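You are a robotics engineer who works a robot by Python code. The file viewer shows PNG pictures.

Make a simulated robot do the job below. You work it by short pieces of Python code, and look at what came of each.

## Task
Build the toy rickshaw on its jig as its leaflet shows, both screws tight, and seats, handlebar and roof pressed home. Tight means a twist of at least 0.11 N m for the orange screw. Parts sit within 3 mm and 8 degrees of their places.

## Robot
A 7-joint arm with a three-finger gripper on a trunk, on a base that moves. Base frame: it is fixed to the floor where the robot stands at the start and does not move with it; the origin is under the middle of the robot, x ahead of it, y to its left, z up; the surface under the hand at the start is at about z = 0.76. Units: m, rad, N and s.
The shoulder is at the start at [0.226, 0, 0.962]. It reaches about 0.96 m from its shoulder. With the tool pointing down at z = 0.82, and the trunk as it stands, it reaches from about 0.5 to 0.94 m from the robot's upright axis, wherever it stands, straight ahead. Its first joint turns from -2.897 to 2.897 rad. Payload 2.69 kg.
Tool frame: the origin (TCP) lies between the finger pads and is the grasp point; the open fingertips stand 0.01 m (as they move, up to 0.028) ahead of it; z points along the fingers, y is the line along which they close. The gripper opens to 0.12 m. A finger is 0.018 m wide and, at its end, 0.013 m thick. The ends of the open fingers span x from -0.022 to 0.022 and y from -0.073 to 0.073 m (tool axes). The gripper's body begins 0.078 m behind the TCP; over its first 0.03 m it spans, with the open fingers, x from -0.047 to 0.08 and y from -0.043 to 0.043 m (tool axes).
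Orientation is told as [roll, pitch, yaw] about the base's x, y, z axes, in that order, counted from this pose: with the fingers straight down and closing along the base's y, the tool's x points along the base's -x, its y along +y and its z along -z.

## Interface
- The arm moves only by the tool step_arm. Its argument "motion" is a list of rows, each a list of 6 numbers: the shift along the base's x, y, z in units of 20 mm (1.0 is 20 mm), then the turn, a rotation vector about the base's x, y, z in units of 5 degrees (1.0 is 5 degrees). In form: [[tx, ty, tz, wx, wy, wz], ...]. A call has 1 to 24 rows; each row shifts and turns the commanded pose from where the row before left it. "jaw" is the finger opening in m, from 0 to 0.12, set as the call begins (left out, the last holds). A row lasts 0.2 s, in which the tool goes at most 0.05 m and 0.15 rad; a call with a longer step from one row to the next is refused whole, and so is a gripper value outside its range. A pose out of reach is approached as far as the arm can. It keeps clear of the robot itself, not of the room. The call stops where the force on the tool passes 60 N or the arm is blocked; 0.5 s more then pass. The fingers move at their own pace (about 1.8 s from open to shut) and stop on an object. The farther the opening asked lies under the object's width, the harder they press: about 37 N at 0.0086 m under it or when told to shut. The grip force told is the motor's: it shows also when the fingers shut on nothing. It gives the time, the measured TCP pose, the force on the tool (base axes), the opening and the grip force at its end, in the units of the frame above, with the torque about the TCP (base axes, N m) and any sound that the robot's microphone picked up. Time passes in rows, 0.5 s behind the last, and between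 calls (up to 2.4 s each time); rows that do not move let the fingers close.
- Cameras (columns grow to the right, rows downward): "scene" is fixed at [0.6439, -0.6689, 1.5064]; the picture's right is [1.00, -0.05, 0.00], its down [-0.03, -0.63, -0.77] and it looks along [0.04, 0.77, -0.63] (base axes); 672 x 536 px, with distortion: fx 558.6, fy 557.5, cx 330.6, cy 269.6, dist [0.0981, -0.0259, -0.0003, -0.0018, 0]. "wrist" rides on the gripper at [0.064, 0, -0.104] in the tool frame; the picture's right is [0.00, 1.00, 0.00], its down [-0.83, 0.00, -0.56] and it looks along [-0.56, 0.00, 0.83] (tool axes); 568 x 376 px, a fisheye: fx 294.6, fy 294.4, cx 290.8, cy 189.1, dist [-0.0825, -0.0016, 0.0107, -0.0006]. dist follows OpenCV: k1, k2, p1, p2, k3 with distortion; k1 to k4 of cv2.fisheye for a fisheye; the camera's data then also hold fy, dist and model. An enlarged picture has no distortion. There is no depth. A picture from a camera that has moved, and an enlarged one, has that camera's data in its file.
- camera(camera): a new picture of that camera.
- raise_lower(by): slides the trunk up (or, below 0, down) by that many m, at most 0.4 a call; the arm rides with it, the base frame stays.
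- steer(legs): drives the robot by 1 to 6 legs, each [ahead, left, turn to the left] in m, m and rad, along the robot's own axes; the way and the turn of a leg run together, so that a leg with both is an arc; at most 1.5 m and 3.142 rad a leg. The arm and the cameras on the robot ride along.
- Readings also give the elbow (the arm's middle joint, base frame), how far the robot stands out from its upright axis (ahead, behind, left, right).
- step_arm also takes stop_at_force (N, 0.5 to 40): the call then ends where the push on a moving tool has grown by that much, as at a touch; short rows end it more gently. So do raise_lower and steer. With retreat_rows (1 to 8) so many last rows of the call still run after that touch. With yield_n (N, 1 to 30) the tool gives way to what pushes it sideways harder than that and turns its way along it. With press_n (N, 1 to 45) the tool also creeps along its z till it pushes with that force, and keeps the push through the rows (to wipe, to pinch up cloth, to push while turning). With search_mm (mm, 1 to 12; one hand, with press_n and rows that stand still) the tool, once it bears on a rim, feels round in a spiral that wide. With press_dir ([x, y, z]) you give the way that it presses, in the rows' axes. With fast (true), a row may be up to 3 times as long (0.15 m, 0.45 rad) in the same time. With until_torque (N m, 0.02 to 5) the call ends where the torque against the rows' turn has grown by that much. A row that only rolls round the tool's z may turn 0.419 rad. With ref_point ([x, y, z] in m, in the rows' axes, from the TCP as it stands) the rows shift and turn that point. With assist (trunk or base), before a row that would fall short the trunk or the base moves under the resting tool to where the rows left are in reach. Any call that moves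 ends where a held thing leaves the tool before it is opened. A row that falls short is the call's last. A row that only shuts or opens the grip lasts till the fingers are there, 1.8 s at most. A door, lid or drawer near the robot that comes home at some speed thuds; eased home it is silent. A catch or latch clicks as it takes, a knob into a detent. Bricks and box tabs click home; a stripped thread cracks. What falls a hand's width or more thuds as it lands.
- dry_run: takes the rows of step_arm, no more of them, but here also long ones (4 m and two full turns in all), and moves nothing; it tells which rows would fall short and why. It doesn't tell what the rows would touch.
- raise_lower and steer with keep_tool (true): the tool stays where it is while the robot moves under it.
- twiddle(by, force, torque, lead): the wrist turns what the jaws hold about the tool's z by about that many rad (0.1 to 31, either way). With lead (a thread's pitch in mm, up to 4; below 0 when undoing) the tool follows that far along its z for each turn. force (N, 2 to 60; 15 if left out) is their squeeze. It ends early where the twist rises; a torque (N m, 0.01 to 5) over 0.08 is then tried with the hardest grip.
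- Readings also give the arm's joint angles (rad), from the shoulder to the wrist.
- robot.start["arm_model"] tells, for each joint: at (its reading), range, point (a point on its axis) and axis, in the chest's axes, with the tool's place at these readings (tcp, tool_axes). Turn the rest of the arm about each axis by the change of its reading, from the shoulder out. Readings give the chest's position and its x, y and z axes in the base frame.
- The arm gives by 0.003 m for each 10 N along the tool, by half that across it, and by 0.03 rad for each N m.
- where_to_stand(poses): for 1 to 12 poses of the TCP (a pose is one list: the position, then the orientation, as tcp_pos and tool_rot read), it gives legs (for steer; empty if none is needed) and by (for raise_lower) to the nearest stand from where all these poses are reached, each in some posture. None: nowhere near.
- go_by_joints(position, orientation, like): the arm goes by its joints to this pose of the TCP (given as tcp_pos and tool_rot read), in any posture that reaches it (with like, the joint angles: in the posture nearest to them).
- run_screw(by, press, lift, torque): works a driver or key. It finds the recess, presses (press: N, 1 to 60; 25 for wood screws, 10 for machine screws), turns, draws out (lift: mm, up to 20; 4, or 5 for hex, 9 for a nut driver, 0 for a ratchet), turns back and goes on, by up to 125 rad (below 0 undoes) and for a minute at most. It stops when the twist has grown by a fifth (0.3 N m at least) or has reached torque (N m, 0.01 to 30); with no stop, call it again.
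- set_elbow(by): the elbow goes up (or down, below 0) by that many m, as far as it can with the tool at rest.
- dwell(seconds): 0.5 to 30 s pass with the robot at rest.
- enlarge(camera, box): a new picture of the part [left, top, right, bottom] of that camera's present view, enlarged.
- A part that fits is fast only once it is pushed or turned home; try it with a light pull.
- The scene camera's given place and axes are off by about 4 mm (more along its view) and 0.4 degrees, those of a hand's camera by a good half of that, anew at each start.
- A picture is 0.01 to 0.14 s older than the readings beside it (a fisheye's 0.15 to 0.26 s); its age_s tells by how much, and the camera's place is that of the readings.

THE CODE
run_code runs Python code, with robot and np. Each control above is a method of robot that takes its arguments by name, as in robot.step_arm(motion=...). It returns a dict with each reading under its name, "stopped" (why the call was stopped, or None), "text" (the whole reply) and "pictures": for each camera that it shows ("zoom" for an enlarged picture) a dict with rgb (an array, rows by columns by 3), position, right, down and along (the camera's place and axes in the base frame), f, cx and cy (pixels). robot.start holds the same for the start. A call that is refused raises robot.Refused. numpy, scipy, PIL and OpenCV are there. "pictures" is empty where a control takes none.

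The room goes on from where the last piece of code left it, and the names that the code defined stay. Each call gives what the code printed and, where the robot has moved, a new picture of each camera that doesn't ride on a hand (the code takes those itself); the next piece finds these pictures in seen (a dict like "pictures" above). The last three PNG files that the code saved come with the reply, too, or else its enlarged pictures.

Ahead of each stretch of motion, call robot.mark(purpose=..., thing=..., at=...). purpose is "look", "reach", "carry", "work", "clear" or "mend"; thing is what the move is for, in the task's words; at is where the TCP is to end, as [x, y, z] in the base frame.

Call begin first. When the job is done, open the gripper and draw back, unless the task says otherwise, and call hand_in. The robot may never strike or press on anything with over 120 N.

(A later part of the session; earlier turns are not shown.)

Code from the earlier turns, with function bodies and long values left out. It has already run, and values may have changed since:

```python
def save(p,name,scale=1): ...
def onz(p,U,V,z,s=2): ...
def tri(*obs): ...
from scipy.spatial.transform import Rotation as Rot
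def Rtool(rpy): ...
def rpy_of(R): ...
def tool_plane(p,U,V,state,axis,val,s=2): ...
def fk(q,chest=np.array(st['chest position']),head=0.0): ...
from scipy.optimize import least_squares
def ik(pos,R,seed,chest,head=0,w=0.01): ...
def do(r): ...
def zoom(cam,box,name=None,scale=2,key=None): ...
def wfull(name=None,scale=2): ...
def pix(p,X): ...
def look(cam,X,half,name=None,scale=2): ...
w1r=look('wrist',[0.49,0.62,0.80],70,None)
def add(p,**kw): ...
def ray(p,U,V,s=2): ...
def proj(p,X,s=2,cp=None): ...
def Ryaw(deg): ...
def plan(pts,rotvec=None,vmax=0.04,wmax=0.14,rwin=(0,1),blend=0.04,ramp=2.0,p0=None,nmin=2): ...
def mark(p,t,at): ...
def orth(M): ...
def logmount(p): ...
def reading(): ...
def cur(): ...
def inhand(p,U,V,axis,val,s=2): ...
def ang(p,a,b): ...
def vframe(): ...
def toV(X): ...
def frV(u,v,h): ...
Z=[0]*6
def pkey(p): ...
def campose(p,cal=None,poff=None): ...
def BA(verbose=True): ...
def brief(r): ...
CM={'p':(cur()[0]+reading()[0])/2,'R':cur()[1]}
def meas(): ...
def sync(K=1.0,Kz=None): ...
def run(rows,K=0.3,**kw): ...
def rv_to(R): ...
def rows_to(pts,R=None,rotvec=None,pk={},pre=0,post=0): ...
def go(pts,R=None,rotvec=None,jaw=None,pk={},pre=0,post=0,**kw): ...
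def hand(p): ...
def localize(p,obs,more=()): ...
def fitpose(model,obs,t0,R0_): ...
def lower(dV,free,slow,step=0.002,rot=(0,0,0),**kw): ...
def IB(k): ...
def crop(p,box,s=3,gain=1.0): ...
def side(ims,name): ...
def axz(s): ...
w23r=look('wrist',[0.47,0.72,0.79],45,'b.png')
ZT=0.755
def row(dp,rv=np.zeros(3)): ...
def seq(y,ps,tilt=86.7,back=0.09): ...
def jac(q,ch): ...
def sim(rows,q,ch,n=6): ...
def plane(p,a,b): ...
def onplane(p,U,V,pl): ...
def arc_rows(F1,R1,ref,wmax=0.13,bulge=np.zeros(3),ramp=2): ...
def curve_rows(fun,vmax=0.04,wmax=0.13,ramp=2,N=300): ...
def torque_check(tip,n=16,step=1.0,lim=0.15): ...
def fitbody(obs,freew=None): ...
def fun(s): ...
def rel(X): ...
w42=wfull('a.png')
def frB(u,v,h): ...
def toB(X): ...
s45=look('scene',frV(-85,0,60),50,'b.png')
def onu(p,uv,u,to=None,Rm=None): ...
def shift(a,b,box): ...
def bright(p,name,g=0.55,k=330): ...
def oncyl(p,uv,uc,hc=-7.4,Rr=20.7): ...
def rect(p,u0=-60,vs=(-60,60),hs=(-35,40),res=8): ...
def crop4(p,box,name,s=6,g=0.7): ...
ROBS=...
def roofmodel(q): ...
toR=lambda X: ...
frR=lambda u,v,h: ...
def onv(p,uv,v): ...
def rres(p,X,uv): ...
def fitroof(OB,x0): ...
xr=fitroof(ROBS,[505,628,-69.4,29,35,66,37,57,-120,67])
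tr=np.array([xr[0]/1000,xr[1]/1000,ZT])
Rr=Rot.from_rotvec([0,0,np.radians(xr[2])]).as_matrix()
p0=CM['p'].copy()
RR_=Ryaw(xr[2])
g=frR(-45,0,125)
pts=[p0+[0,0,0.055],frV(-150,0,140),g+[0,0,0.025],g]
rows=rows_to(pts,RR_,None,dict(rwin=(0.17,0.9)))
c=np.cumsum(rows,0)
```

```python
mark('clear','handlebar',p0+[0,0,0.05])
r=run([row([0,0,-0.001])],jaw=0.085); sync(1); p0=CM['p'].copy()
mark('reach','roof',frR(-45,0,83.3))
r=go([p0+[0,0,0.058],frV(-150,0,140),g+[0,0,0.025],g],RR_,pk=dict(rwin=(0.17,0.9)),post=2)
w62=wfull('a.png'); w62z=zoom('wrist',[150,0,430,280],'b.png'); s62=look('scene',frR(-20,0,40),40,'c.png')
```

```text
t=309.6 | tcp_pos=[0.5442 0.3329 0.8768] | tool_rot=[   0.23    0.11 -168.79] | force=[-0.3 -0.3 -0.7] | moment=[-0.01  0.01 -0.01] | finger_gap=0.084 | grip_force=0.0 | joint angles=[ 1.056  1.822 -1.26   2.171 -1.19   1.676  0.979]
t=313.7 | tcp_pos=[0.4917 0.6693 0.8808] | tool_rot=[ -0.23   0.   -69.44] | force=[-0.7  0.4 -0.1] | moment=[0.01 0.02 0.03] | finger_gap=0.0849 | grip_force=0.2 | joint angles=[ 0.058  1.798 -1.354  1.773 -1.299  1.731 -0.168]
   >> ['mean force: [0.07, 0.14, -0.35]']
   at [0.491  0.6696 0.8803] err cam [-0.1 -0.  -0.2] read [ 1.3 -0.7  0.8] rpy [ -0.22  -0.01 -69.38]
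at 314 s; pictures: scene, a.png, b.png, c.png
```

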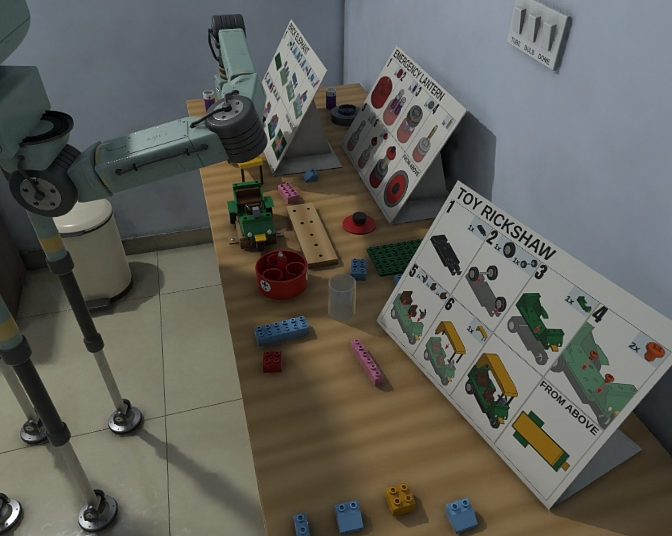

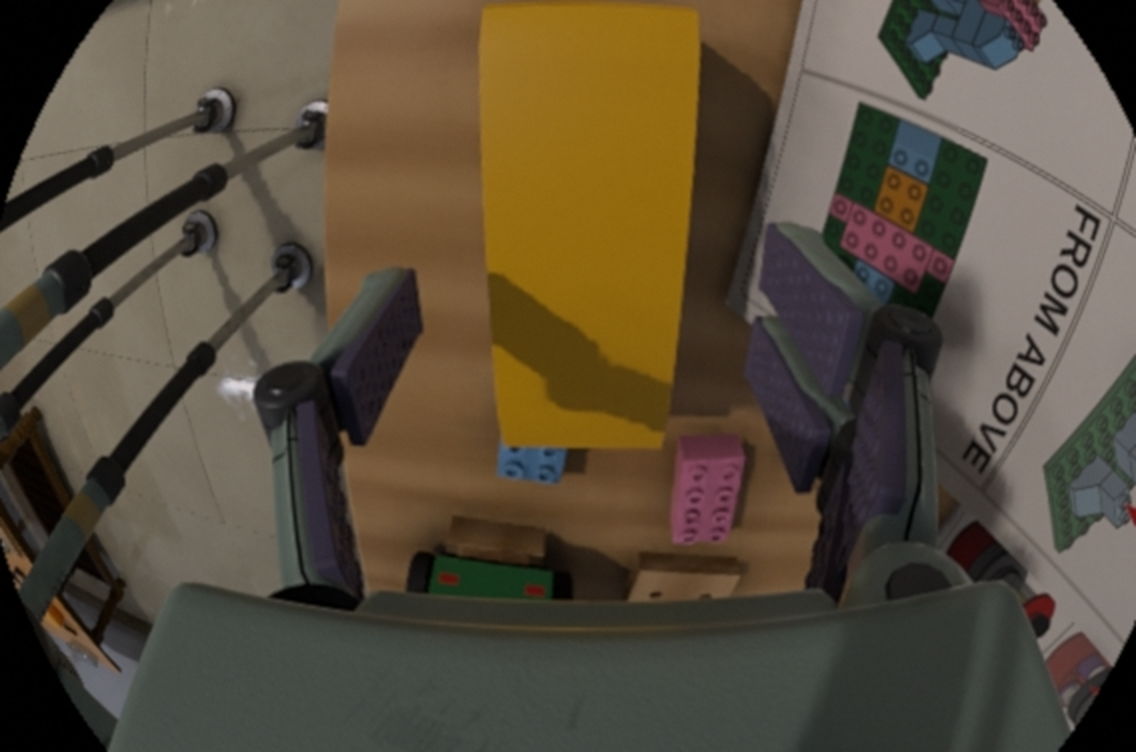

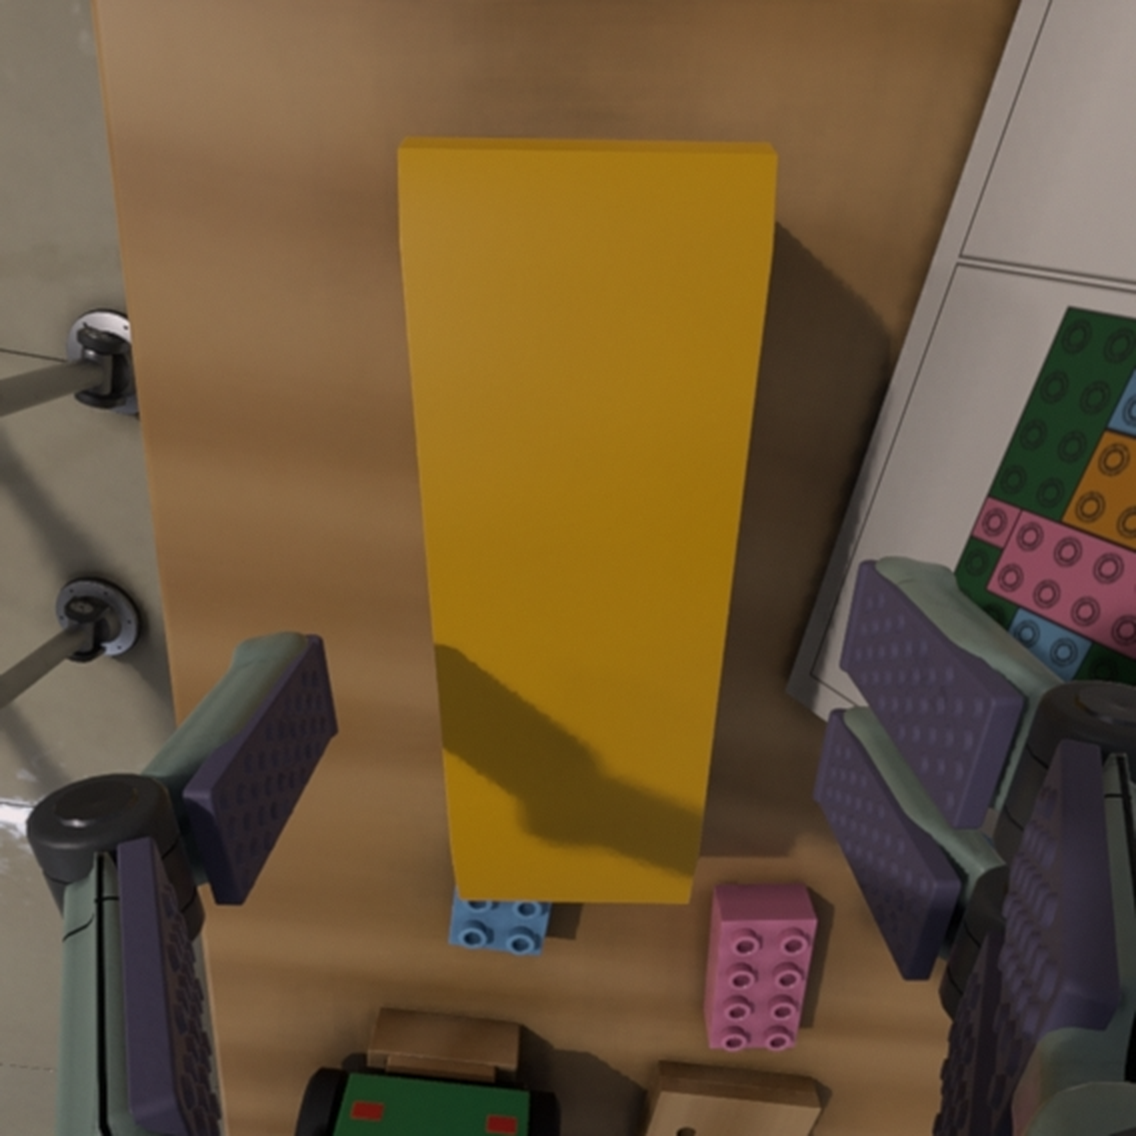

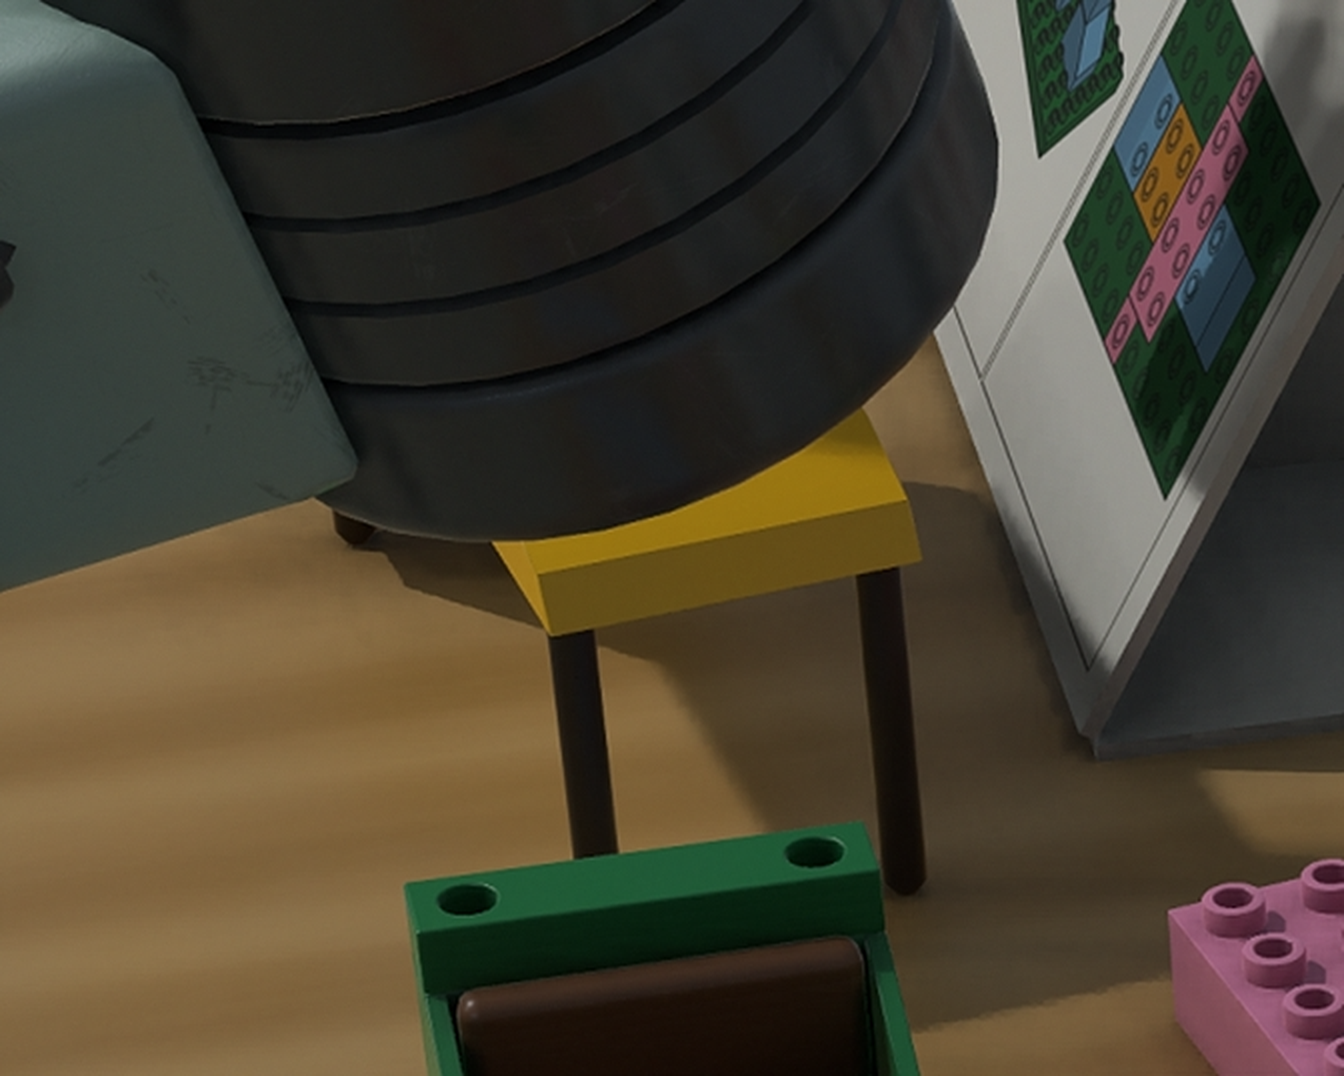

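```python
localize(w62z,[('pk1',(746,945)),('pk2',(794,944)),('pk3',(741,980)),('pk4',(788,979)),('pk7',(734,1043)),('pk8',(777,1042))])
ROBS+=[(w62z,dict(rtm=(398,150),rtp=(777,155),ftm=(460,900),ftp=(690,903)),2.),(s62,dict(ftp=(906,498),fbp=(921,560),ftm=(539,573),fbm=(553,636),Fp=(906,876),Rm=(355,528)),2.)]
xr=fitroof(ROBS,xr)
RM=roofmodel(xr[3:]); tr=np.array([xr[0]/1000,xr[1]/1000,ZT]); Rr=Rot.from_rotvec([0,0,np.radians(xr[2])]).as_matrix(); RR_=Ryaw(xr[2])
t,R=hand(w62z); print('hand in roof',toR(t),np.degrees(Rot.from_matrix(Rr.T@R@RR_.T@Rr).as_rotvec()))
for k,uv in ROBS[-2][1].items(): print(k,toR(onz(w62z,*uv,ZT+RM[k][2]/1000)))
s62c=look('scene',frV(-30,0,30),50,'a.png')
wa=zoom('wrist',[195,250,295,310],'b.png'); bright(wa,'b.png')
```

```text
offset [ 0.93 -1.15  1.32 -1.16  0.44  0.1 ] res px [-0.7  1.  -0.3  1.1  0.1  0.3  0.1  0.2  0.  -0.9  1.1 -0.3]
[ 506.23  627.72  -69.54   28.44   32.23   67.56   36.61   59.53 -117.28   67.3 ]
[0.5 1.1 0.4 0.2 0.6 0.4 1.  0.5 0.6 0.9 0.2 1.1 0.5 0.4 3.  0.4 0.1 0.5 0.3 0.3 0.2 0.8 0.4 0.6 0.6 0.4 0.3 0.2 0.3 0.2 0.5 0.4]
hand in roof [-43.5902   0.4395 126.2208] [-0.1795 -0.091   0.2362]
rtm [-117.4638  -28.7818   67.3021]
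rtp [-117.3602   29.0933   67.3021]
ftm [ 32.2491 -29.0708  67.5633]
ftp [32.4765 28.794  67.5633]
at 314 s; pictures: a.png, b.png
```

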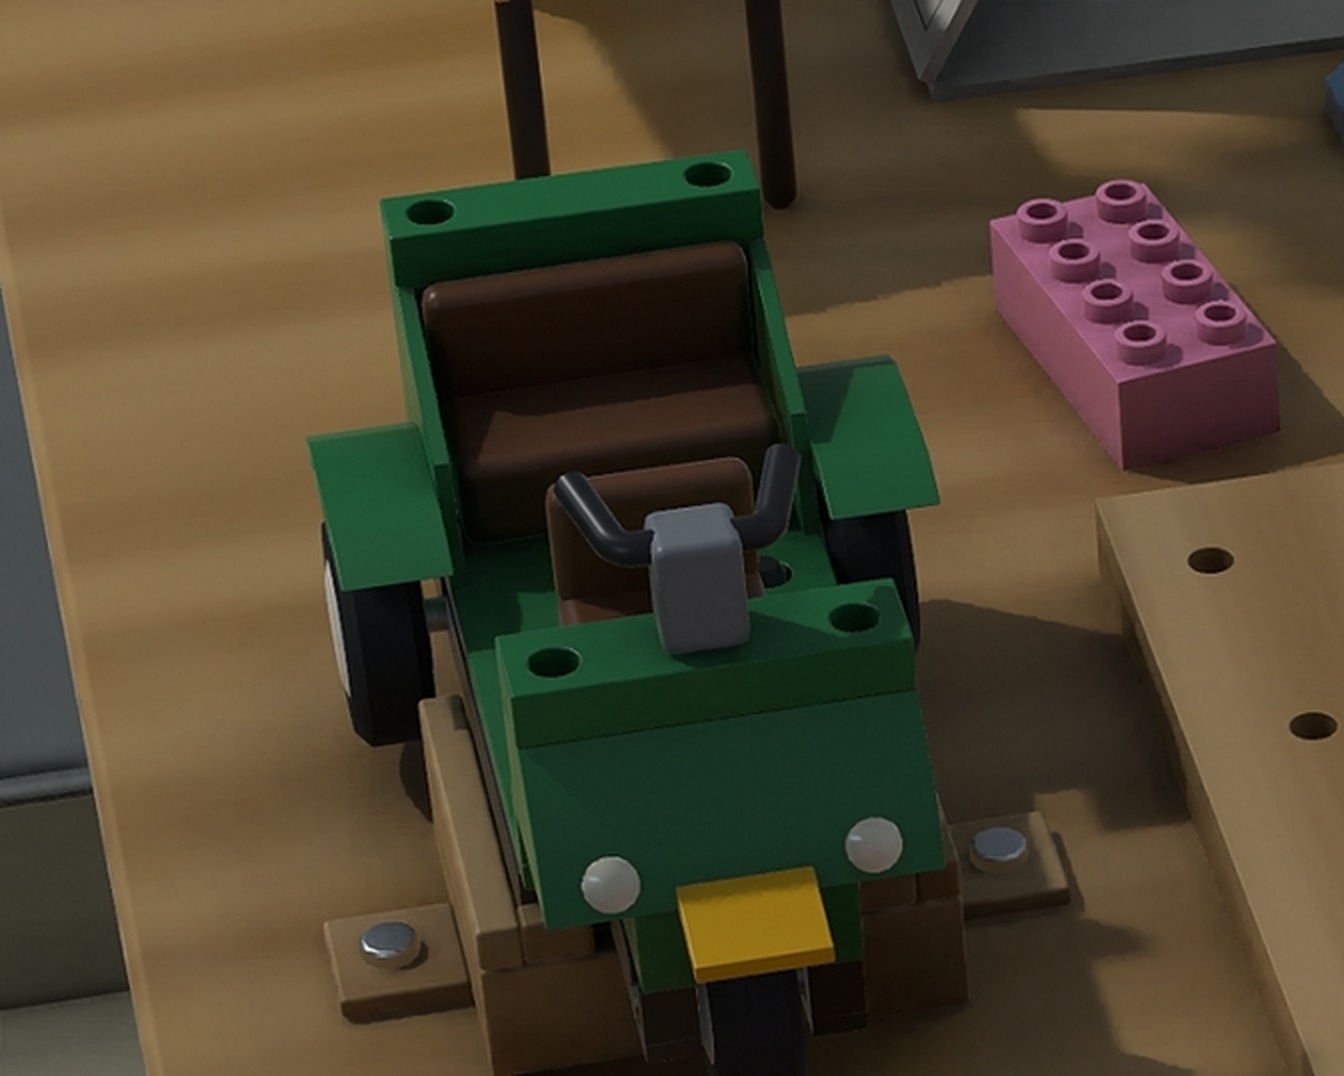

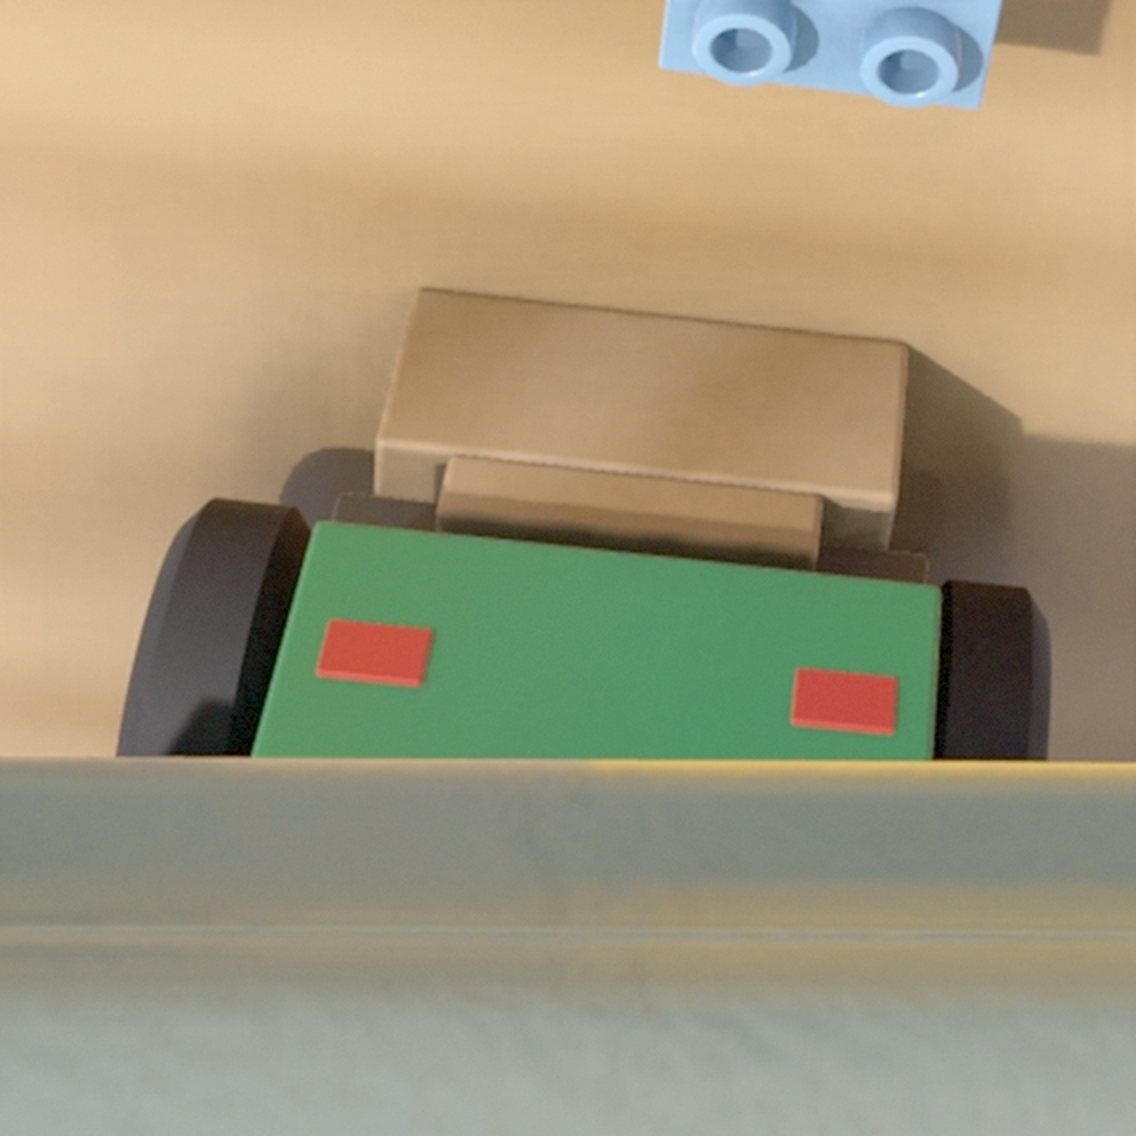

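```python
tb,Rb=fitbody([(s62c,dict(bFp=(553,661.5),bFm=(854.5,617.5),bRp=(430,212),bRm=(708,174.5)))])
yawB=np.degrees(np.arctan2(Rb[1,0],Rb[0,0])); RB_=Ryaw(yawB)
print('treads',[onu(wa,uv,-92)[1:].round(1) for uv in [(212,499),(293,506),(950,579),(1026,587)]])
print('chassis',[onu(wa,uv,-105.3)[1:].round(1) for uv in [(340,493),(925,553)]],'body',[onu(wa,uv,-119.5)[1:].round(1) for uv in [(315,520),(941,587)]])
CM['p'],CM['R']=t.copy(),R.copy()
g=frR(-44,0,83.3); d=g-t; rv=Rot.from_matrix(RR_@R.T).as_rotvec(); dl=d*[1,1,0]; dz=d*[0,0,1]
r=run([row(dl*.7+dz*.25,rv*.7),row(dl*.3+dz*.35,rv*.3),row(dz*.28),row(dz*.12)],jaw=0.068)
if abs(r['force'][2])<4:
    r=run([Z,Z,Z,Z],jaw=0.045)
w63=wfull('a.png'); w63z=zoom('wrist',[130,0,450,300],'b.png'); s63=look('scene',frR(-20,0,40),40,'c.png')
```

```text
body u,v,yaw [0.3247 0.9364] -0.025241484566580492 off [0. 0. 0. 0. 0. 0.] res [ 0.8 -0.2 -1.1 -0.8  1.1  0.7 -0.8  0.6]
treads [array([-48. , -21.3]), array([-39.1, -21.5]), array([ 35.2, -20.9]), array([ 43.9, -20.9])]
chassis [array([-32.4, -13.6]), array([ 31. , -13.9])] body [array([-32.1,   0.8]), array([31.6,  1. ])]
t=314.9 | tcp_pos=[0.4929 0.6708 0.839 ] | tool_rot=[ -0.23   0.   -69.44] | force=[-0.7  0.4 -0.5] | moment=[-0.01  0.02 -0.03] | finger_gap=0.0678 | grip_force=0.1 | joint angles=[ 0.061  1.745 -1.419  1.812 -1.36   1.676 -0.155]
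t=316.5 | tcp_pos=[0.4929 0.6708 0.8391] | tool_rot=[ -0.11   0.   -69.44] | force=[ 0.6 -1.4  1.1] | moment=[-0.01 -0.02 -0.02] | finger_gap=0.0578 | grip_force=37.8 | joint angles=[ 0.061  1.747 -1.419  1.812 -1.36   1.674 -0.155]
   >> ['mean force: [-0.09, 0.13, 0.04]']
at 317 s; pictures: scene, a.png, b.png, c.png
```

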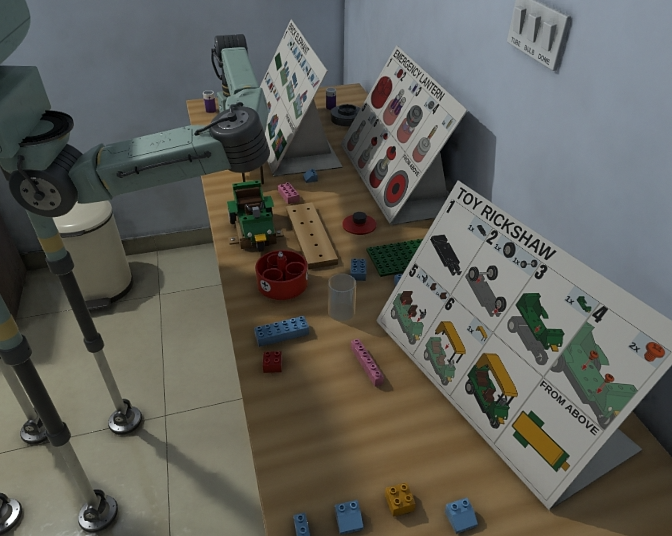

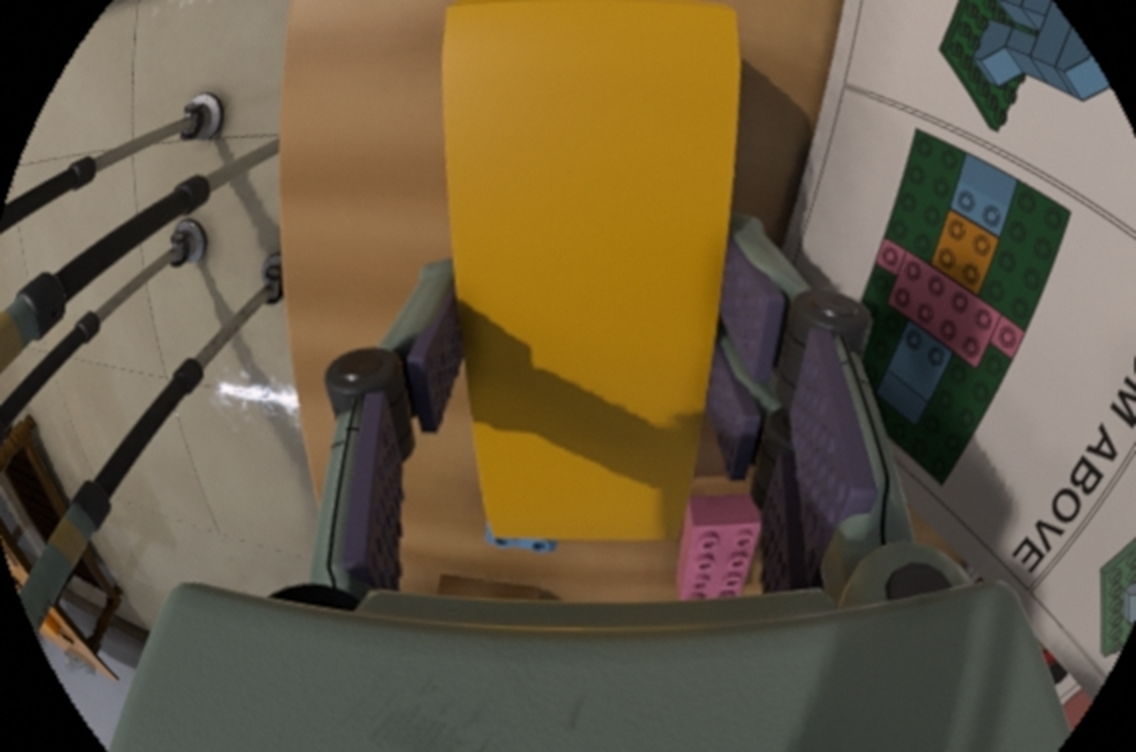

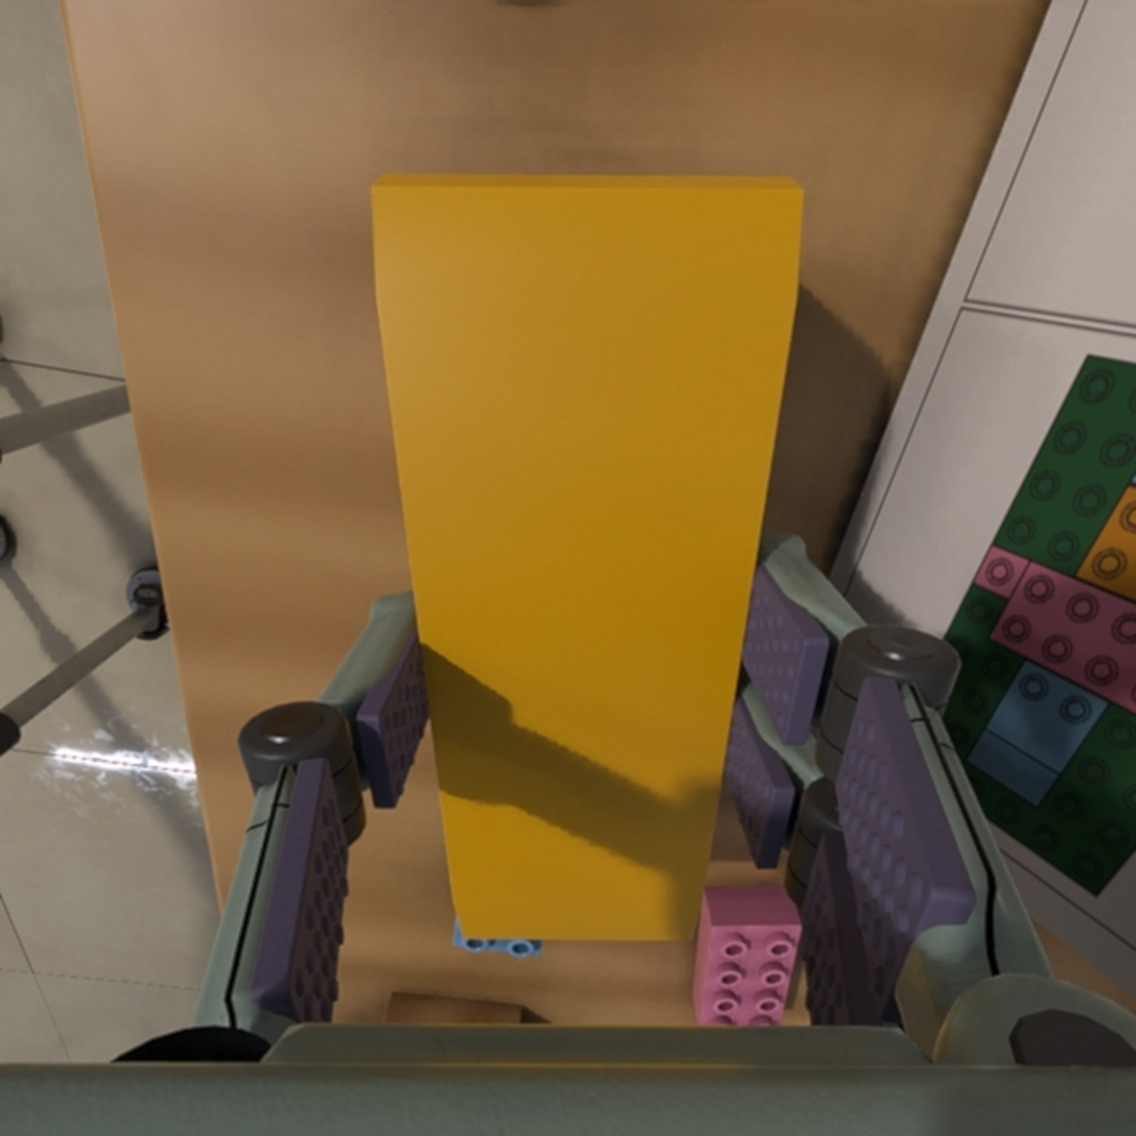

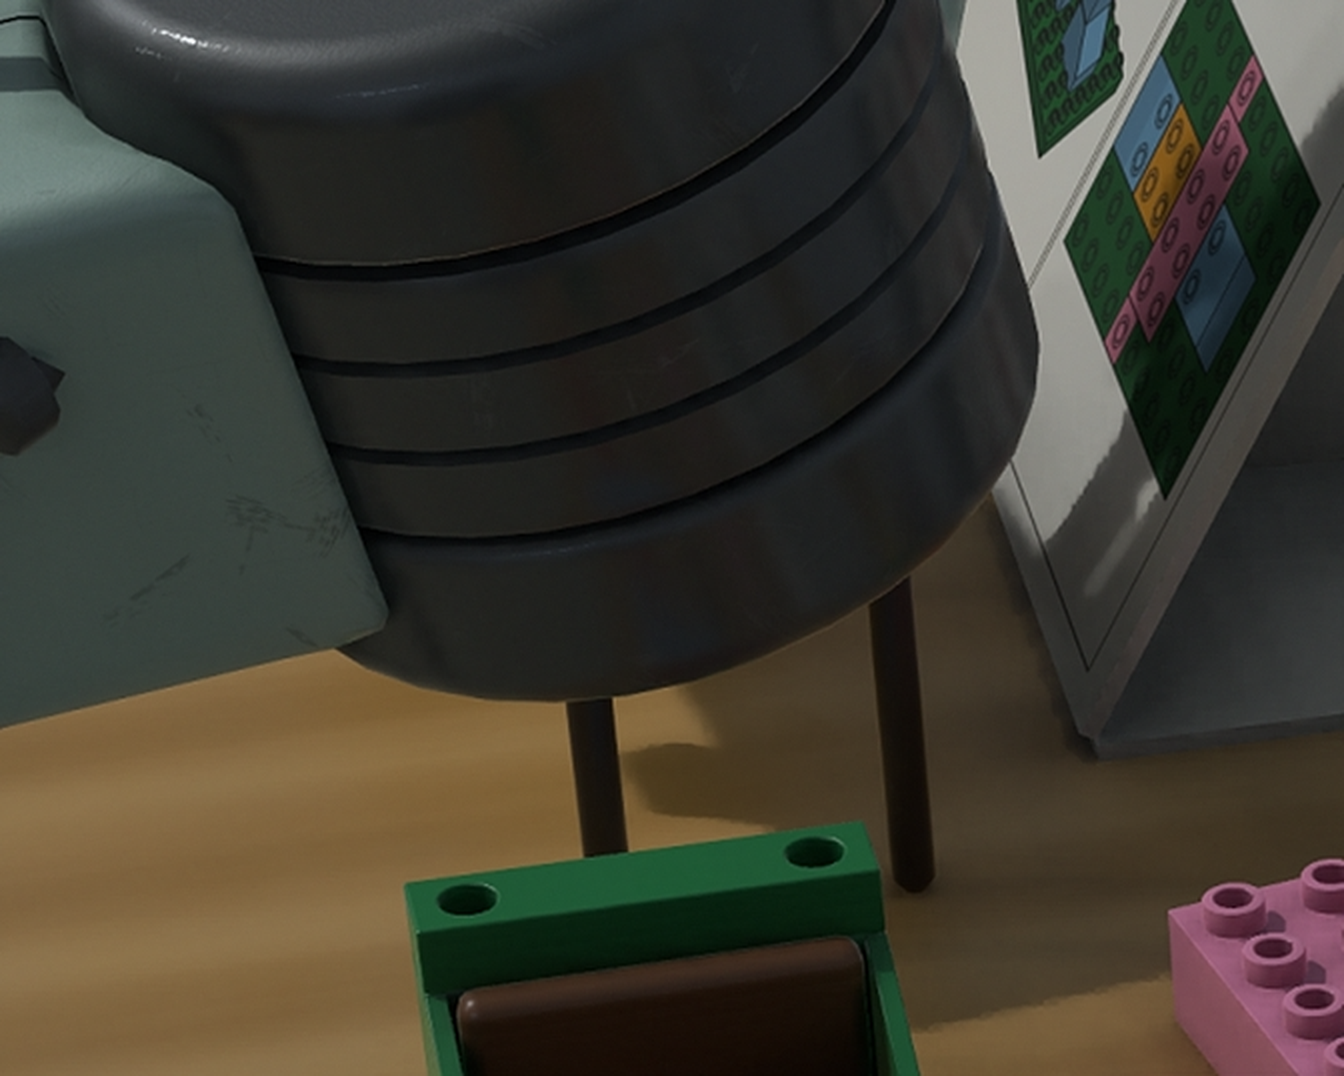

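```python
localize(w63z,[('pk1',(734,949)),('pk2',(780,947)),('pk3',(730,979)),('pk4',(775,978))])
t,R=hand(w63z); RM2={k:v*[1,(28.95/28.44 if k[0] in 'fr' else 1),1] for k,v in RM.items()}
ob=dict(rtm=(372,187),rtp=(803,190),ftm=(464,938),ftp=(696,941))
def f(x):
    return np.r_[np.concatenate([proj(w63z,x[:3]/1000+Rot.from_rotvec([0,0,np.radians(x[3])]).apply(RM2[k])/1000)-uv for k,uv in ob.items()]),(x[2]-755)/0.7]
s=least_squares(f,[xr[0],xr[1],755,xr[2]]); print(s.x,np.round(s.fun,1))
tRH=R.T@(s.x[:3]/1000-t); RRH=R.T@Rot.from_rotvec([0,0,np.radians(s.x[3])]).as_matrix(); print(1000*tRH,RRH)
CM['p'],CM['R']=t.copy(),R.copy()
Rh=Rb@RRH.T; hov=frB(0,0,58)-Rh@tRH; print(toB(hov),np.degrees(rpy_of(Rh)))
pts=[t+[0,0,0.06],t*[1,1,0]+[0,0,hov[2]+0.035]+Rb@[0.07,0,0],hov+[0,0,0.04],hov]
rows=rows_to(pts,Rh,None,dict(blend=0.02,rwin=(0.2,0.8),vmax=0.035,ramp=3))
for x in np.cumsum(rows,0): print(toB(t+0.02*x[:3]+Rh@tRH),np.round(5*x[5],1))
```

```text
offset [ 0.12 -0.64  0.64 -0.48 -0.06  0.21] res px [ 0.4  0.2  0.4  1.4 -0.2 -0.5 -0.7 -0.4]
[507.6571 628.4208 755.3175 -69.1724] [-0.4  1.3  1.1 -1.   0.7  0.5 -2.  -1.1  0.5]
[-44.6974   0.665   83.2792] [[-1.      0.003  -0.0014]
 [ 0.003   1.     -0.0047]
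 [ 0.0014 -0.0047 -1.    ]]
[-44.8166  -0.139  141.2176] [ -0.2685  -0.0816 -78.2148]
[-268.9799   19.3481  -27.296 ] -0.0
[-268.9799   19.3481  -11.2081] -0.0
[-268.3318   19.3481   12.8898] -0.0
[-252.8682   19.3481   40.3896] -0.1
[-229.8451   19.3481   62.8668] -1.4
[-206.3349   19.2424   84.7849] -2.6
[-176.021    17.1157   93.5769] -3.8
[-144.0062   14.0027   94.3814] -5.1
[-111.9914   10.8897   95.1859] -6.3
[-79.9766   7.7766  95.9903] -7.5
[-47.9618   4.6636  96.7948] -8.7
[-15.9493   1.5509  97.3792] -8.9
[-0.2415  0.0235 82.1224] -8.9
[ 0.    -0.    66.044] -8.9
[ 0. -0. 58.] -8.9
at 317 s; pictures: none, as the robot has not moved
```

```python
mark('carry','roof',hov-[0,0,0.018])
r=go(pts,Rh,pk=dict(blend=0.02,rwin=(0.2,0.8),vmax=0.035,ramp=3),post=2)
w64=wfull(); w64z=zoom('wrist',[130,0,450,300],'a.png'); s64=look('scene',frB(-35,0,58),34,'b.png')
```

```text
t=320.0 | tcp_pos=[0.5293 0.4026 0.9323] | tool_rot=[ -0.34   0.06 -78.32] | force=[ 0.1  0.1 -1.1] | moment=[0.02 0.01 0.03] | finger_gap=0.0578 | grip_force=37.1 | joint angles=[ 0.848  1.864 -1.143  2.094 -1.091  1.773 -0.414]
   >> ['mean force: [0.27, -0.23, -0.37]']
   at [0.5282 0.4027 0.9319] err cam [-1.3 -0.2 -0.4] read [ 0.9 -0.5  0.4] rpy [ -0.28   0.01 -78.34]
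at 320 s; pictures: scene, a.png, b.png
```

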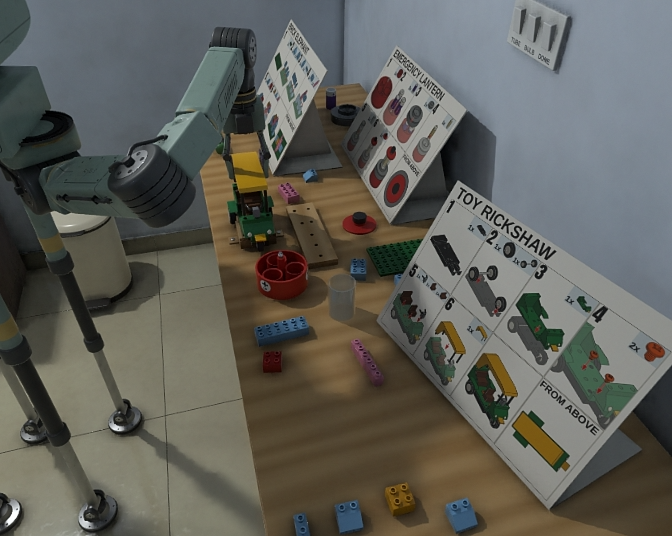

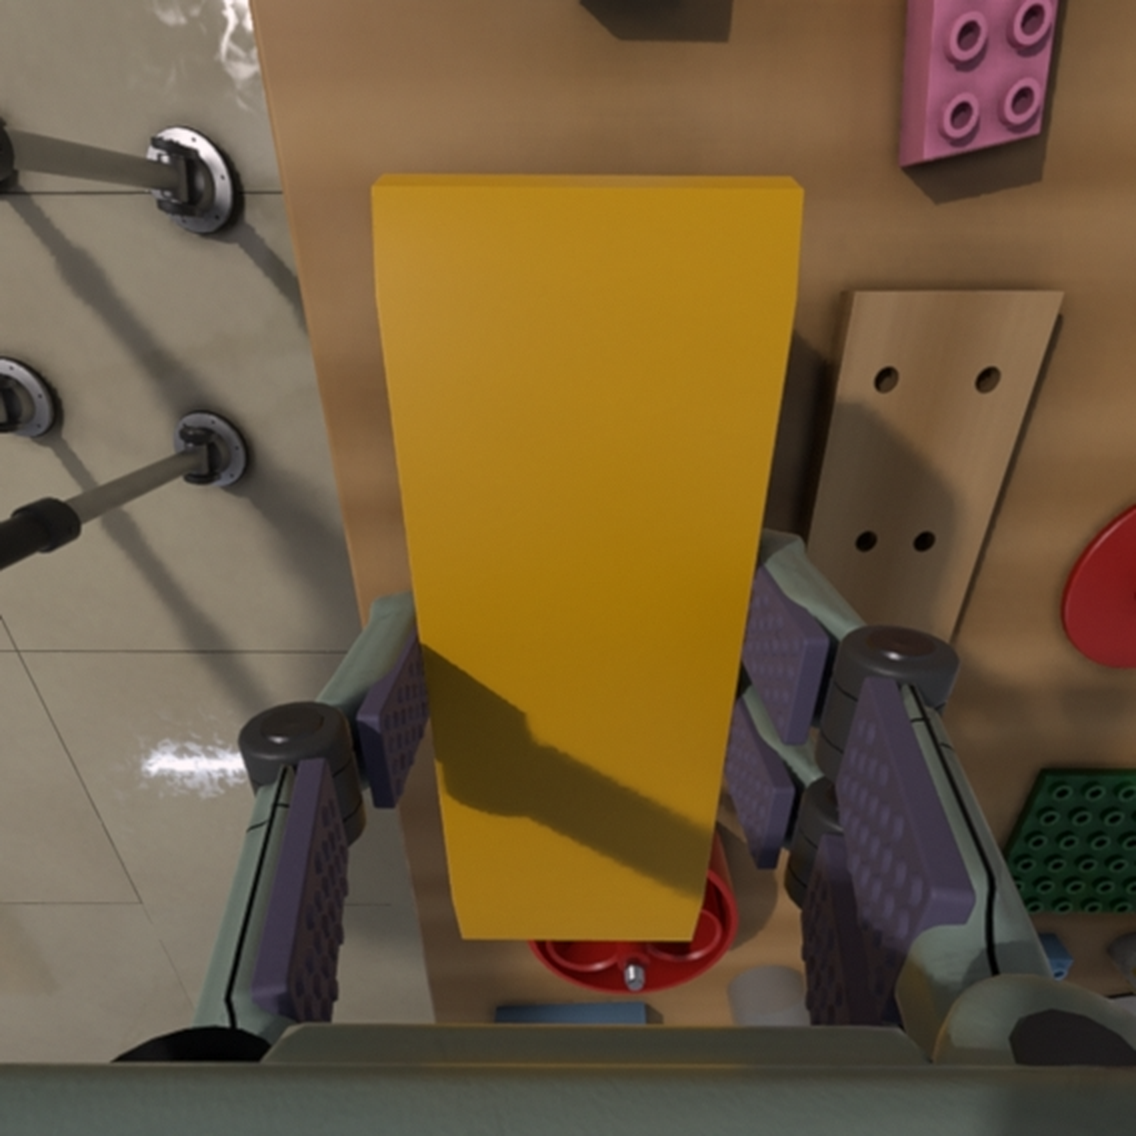

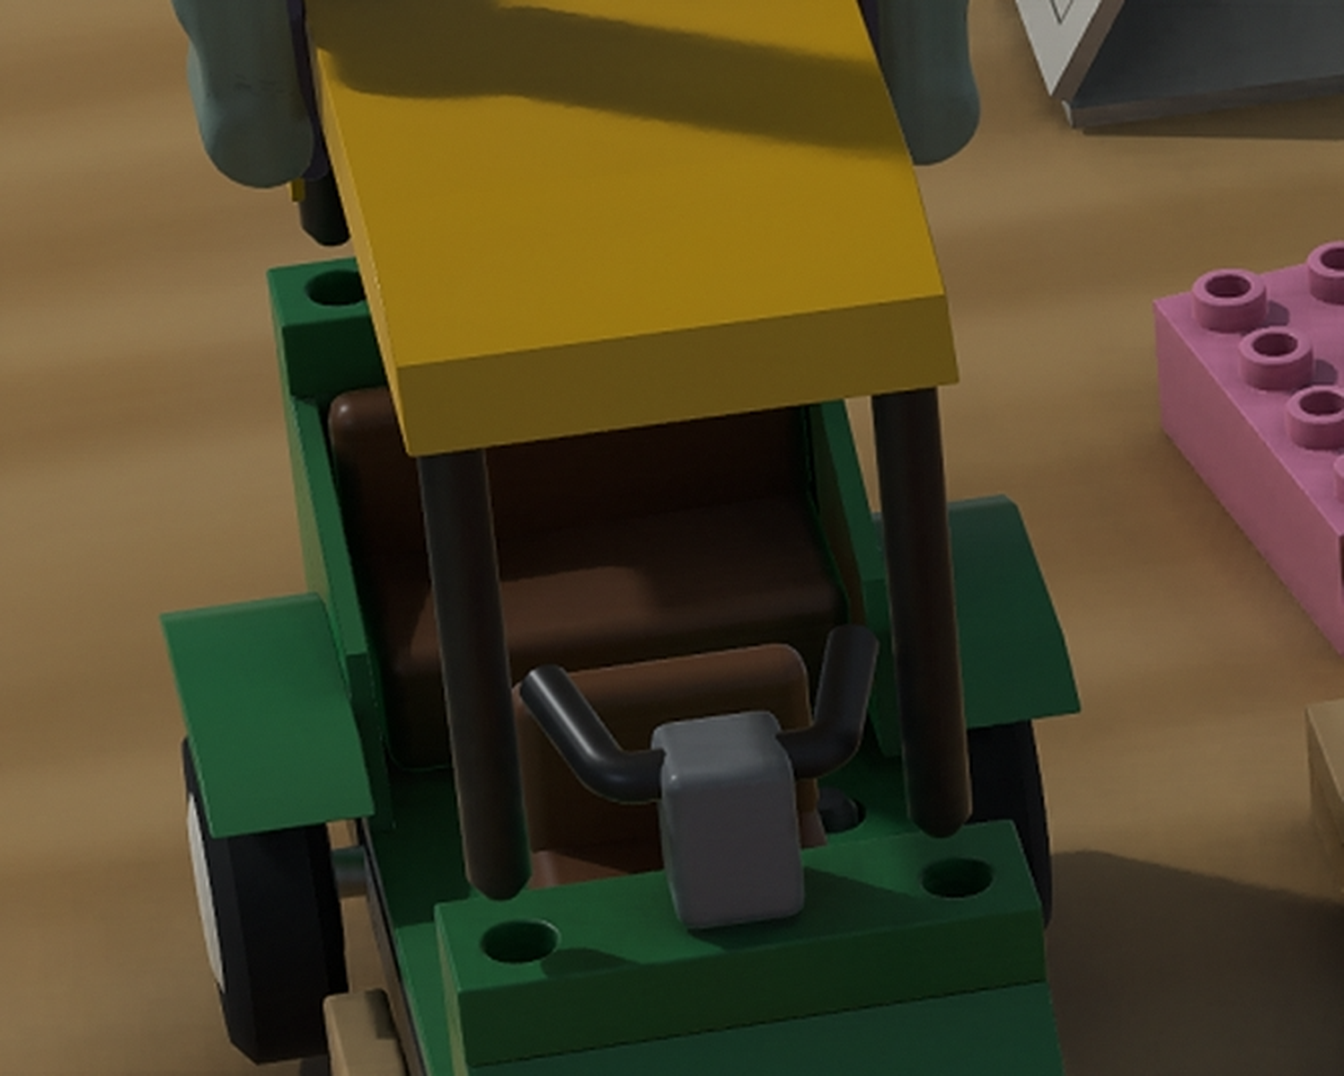

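```python
localize(w64z,[('th2',(886,380)),('th1',(988,380)),('th4',(866,541)),('th3',(924,541)),('trayRm',(854,292)),('trayRp',(1063,292)),('pk7',(960,117)),('pk8',(1022,103))])
t,R=hand(w64z); print('hand',toB(t),np.degrees(Rot.from_matrix(Rb.T@R@RRH).as_rotvec()))
for k in ['Fm','Fp','Rm','Rp','ftm','ftp']: print(k,toB(t+R@(tRH+RRH@RM2[k]/1000)))
for k,uv,hl,u in [('Fm',(498,875),(520,941),29),('Fp',(940,814),(957,877),29),('Rm',(328,225),(340,287),-112.7)]: print(k,onu(s64,uv,u),onu(s64,hl,u))
print(onu(s64,(398,366),32.2),onu(s64,(944,293),32.2))
```

```text
offset [ 0.47 -0.49 -0.48 -0.08 -0.57  0.65] res px [-1.  -0.5 -1.3 -1.5 -0.8  0.1 -0.4  0.1  2.7  0.5 -0.6  1.   0.9  0.2  0.3  0.1]
hand [-44.2609  -1.1456 140.3071] [ 0.0387  0.0416 -0.1992]
Fm [ 29.414  -25.1085  59.5197]
Fp [29.5802 22.6912 59.5519]
Rm [-112.2851  -24.6158   59.6229]
Rp [-112.1189   23.1839   59.6551]
ftm [ 32.6767 -30.2139 124.5773]
ftp [ 32.8781  27.686  124.6163]
Fm [ 29.     -25.4551  58.4213] [ 29.     -23.9345  49.5807]
Fp [29.    22.789 57.874] [29.     24.0482 49.4389]
Rm [-112.7     -24.6055   58.3672] [-112.7     -24.1061   49.8991]
[ 32.2    -29.8059 124.516 ] [ 32.2     27.5375 124.2381]
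at 320 s; pictures: none, as the robot has not moved
```

```python
CM['p'],CM['R']=t.copy(),R.copy()
r=lower((-0.5,0.9),0.004,0.0165,0.0015,rot=(0,0,0.26),stop_at_force=5); print(toB(meas()[0]))
w65z=zoom('wrist',[130,0,450,300]); s65=look('scene',frB(-35,0,58),34,'b.png')
print('in hand',shift(w64z,w65z,(350,160,420,230)),shift(w64z,w65z,(770,160,820,230)))
BX=[('rearbar',(255,255,300,340)),('cowlL',(420,960,520,1070)),('cowlR',(980,900,1060,1010)),('roofL',(380,340,480,440)),('roofR',(900,270,980,380))]
for nm,b in BX[:3]: print(nm,shift(s64,s65,b))
```

```text
t=322.9 | tcp_pos=[0.5283 0.4037 0.9154] | tool_rot=[ -0.23   0.06 -78.32] | force=[-0.2 -0.6  0.3] | moment=[ 0.   -0.01  0.02] | finger_gap=0.0578 | grip_force=37.1 | joint angles=[ 0.85   1.845 -1.175  2.121 -1.121  1.751 -0.405]
   >> ['heard: snap', "stopped in row 12: the force on the tool changed by as much as was asked; the commanded pose now lies on the row's line, as far along as the tool got"]
[-45.7615  -0.1009 124.4313]
in hand [-0.05  0.    0.99] [-0.01  0.1   1.  ]
rearbar [10.   50.    0.79]
cowlL [-4.62 -0.31  0.98]
cowlR [-4.04  0.06  0.91]
at 323 s; pictures: scene, b.png
```

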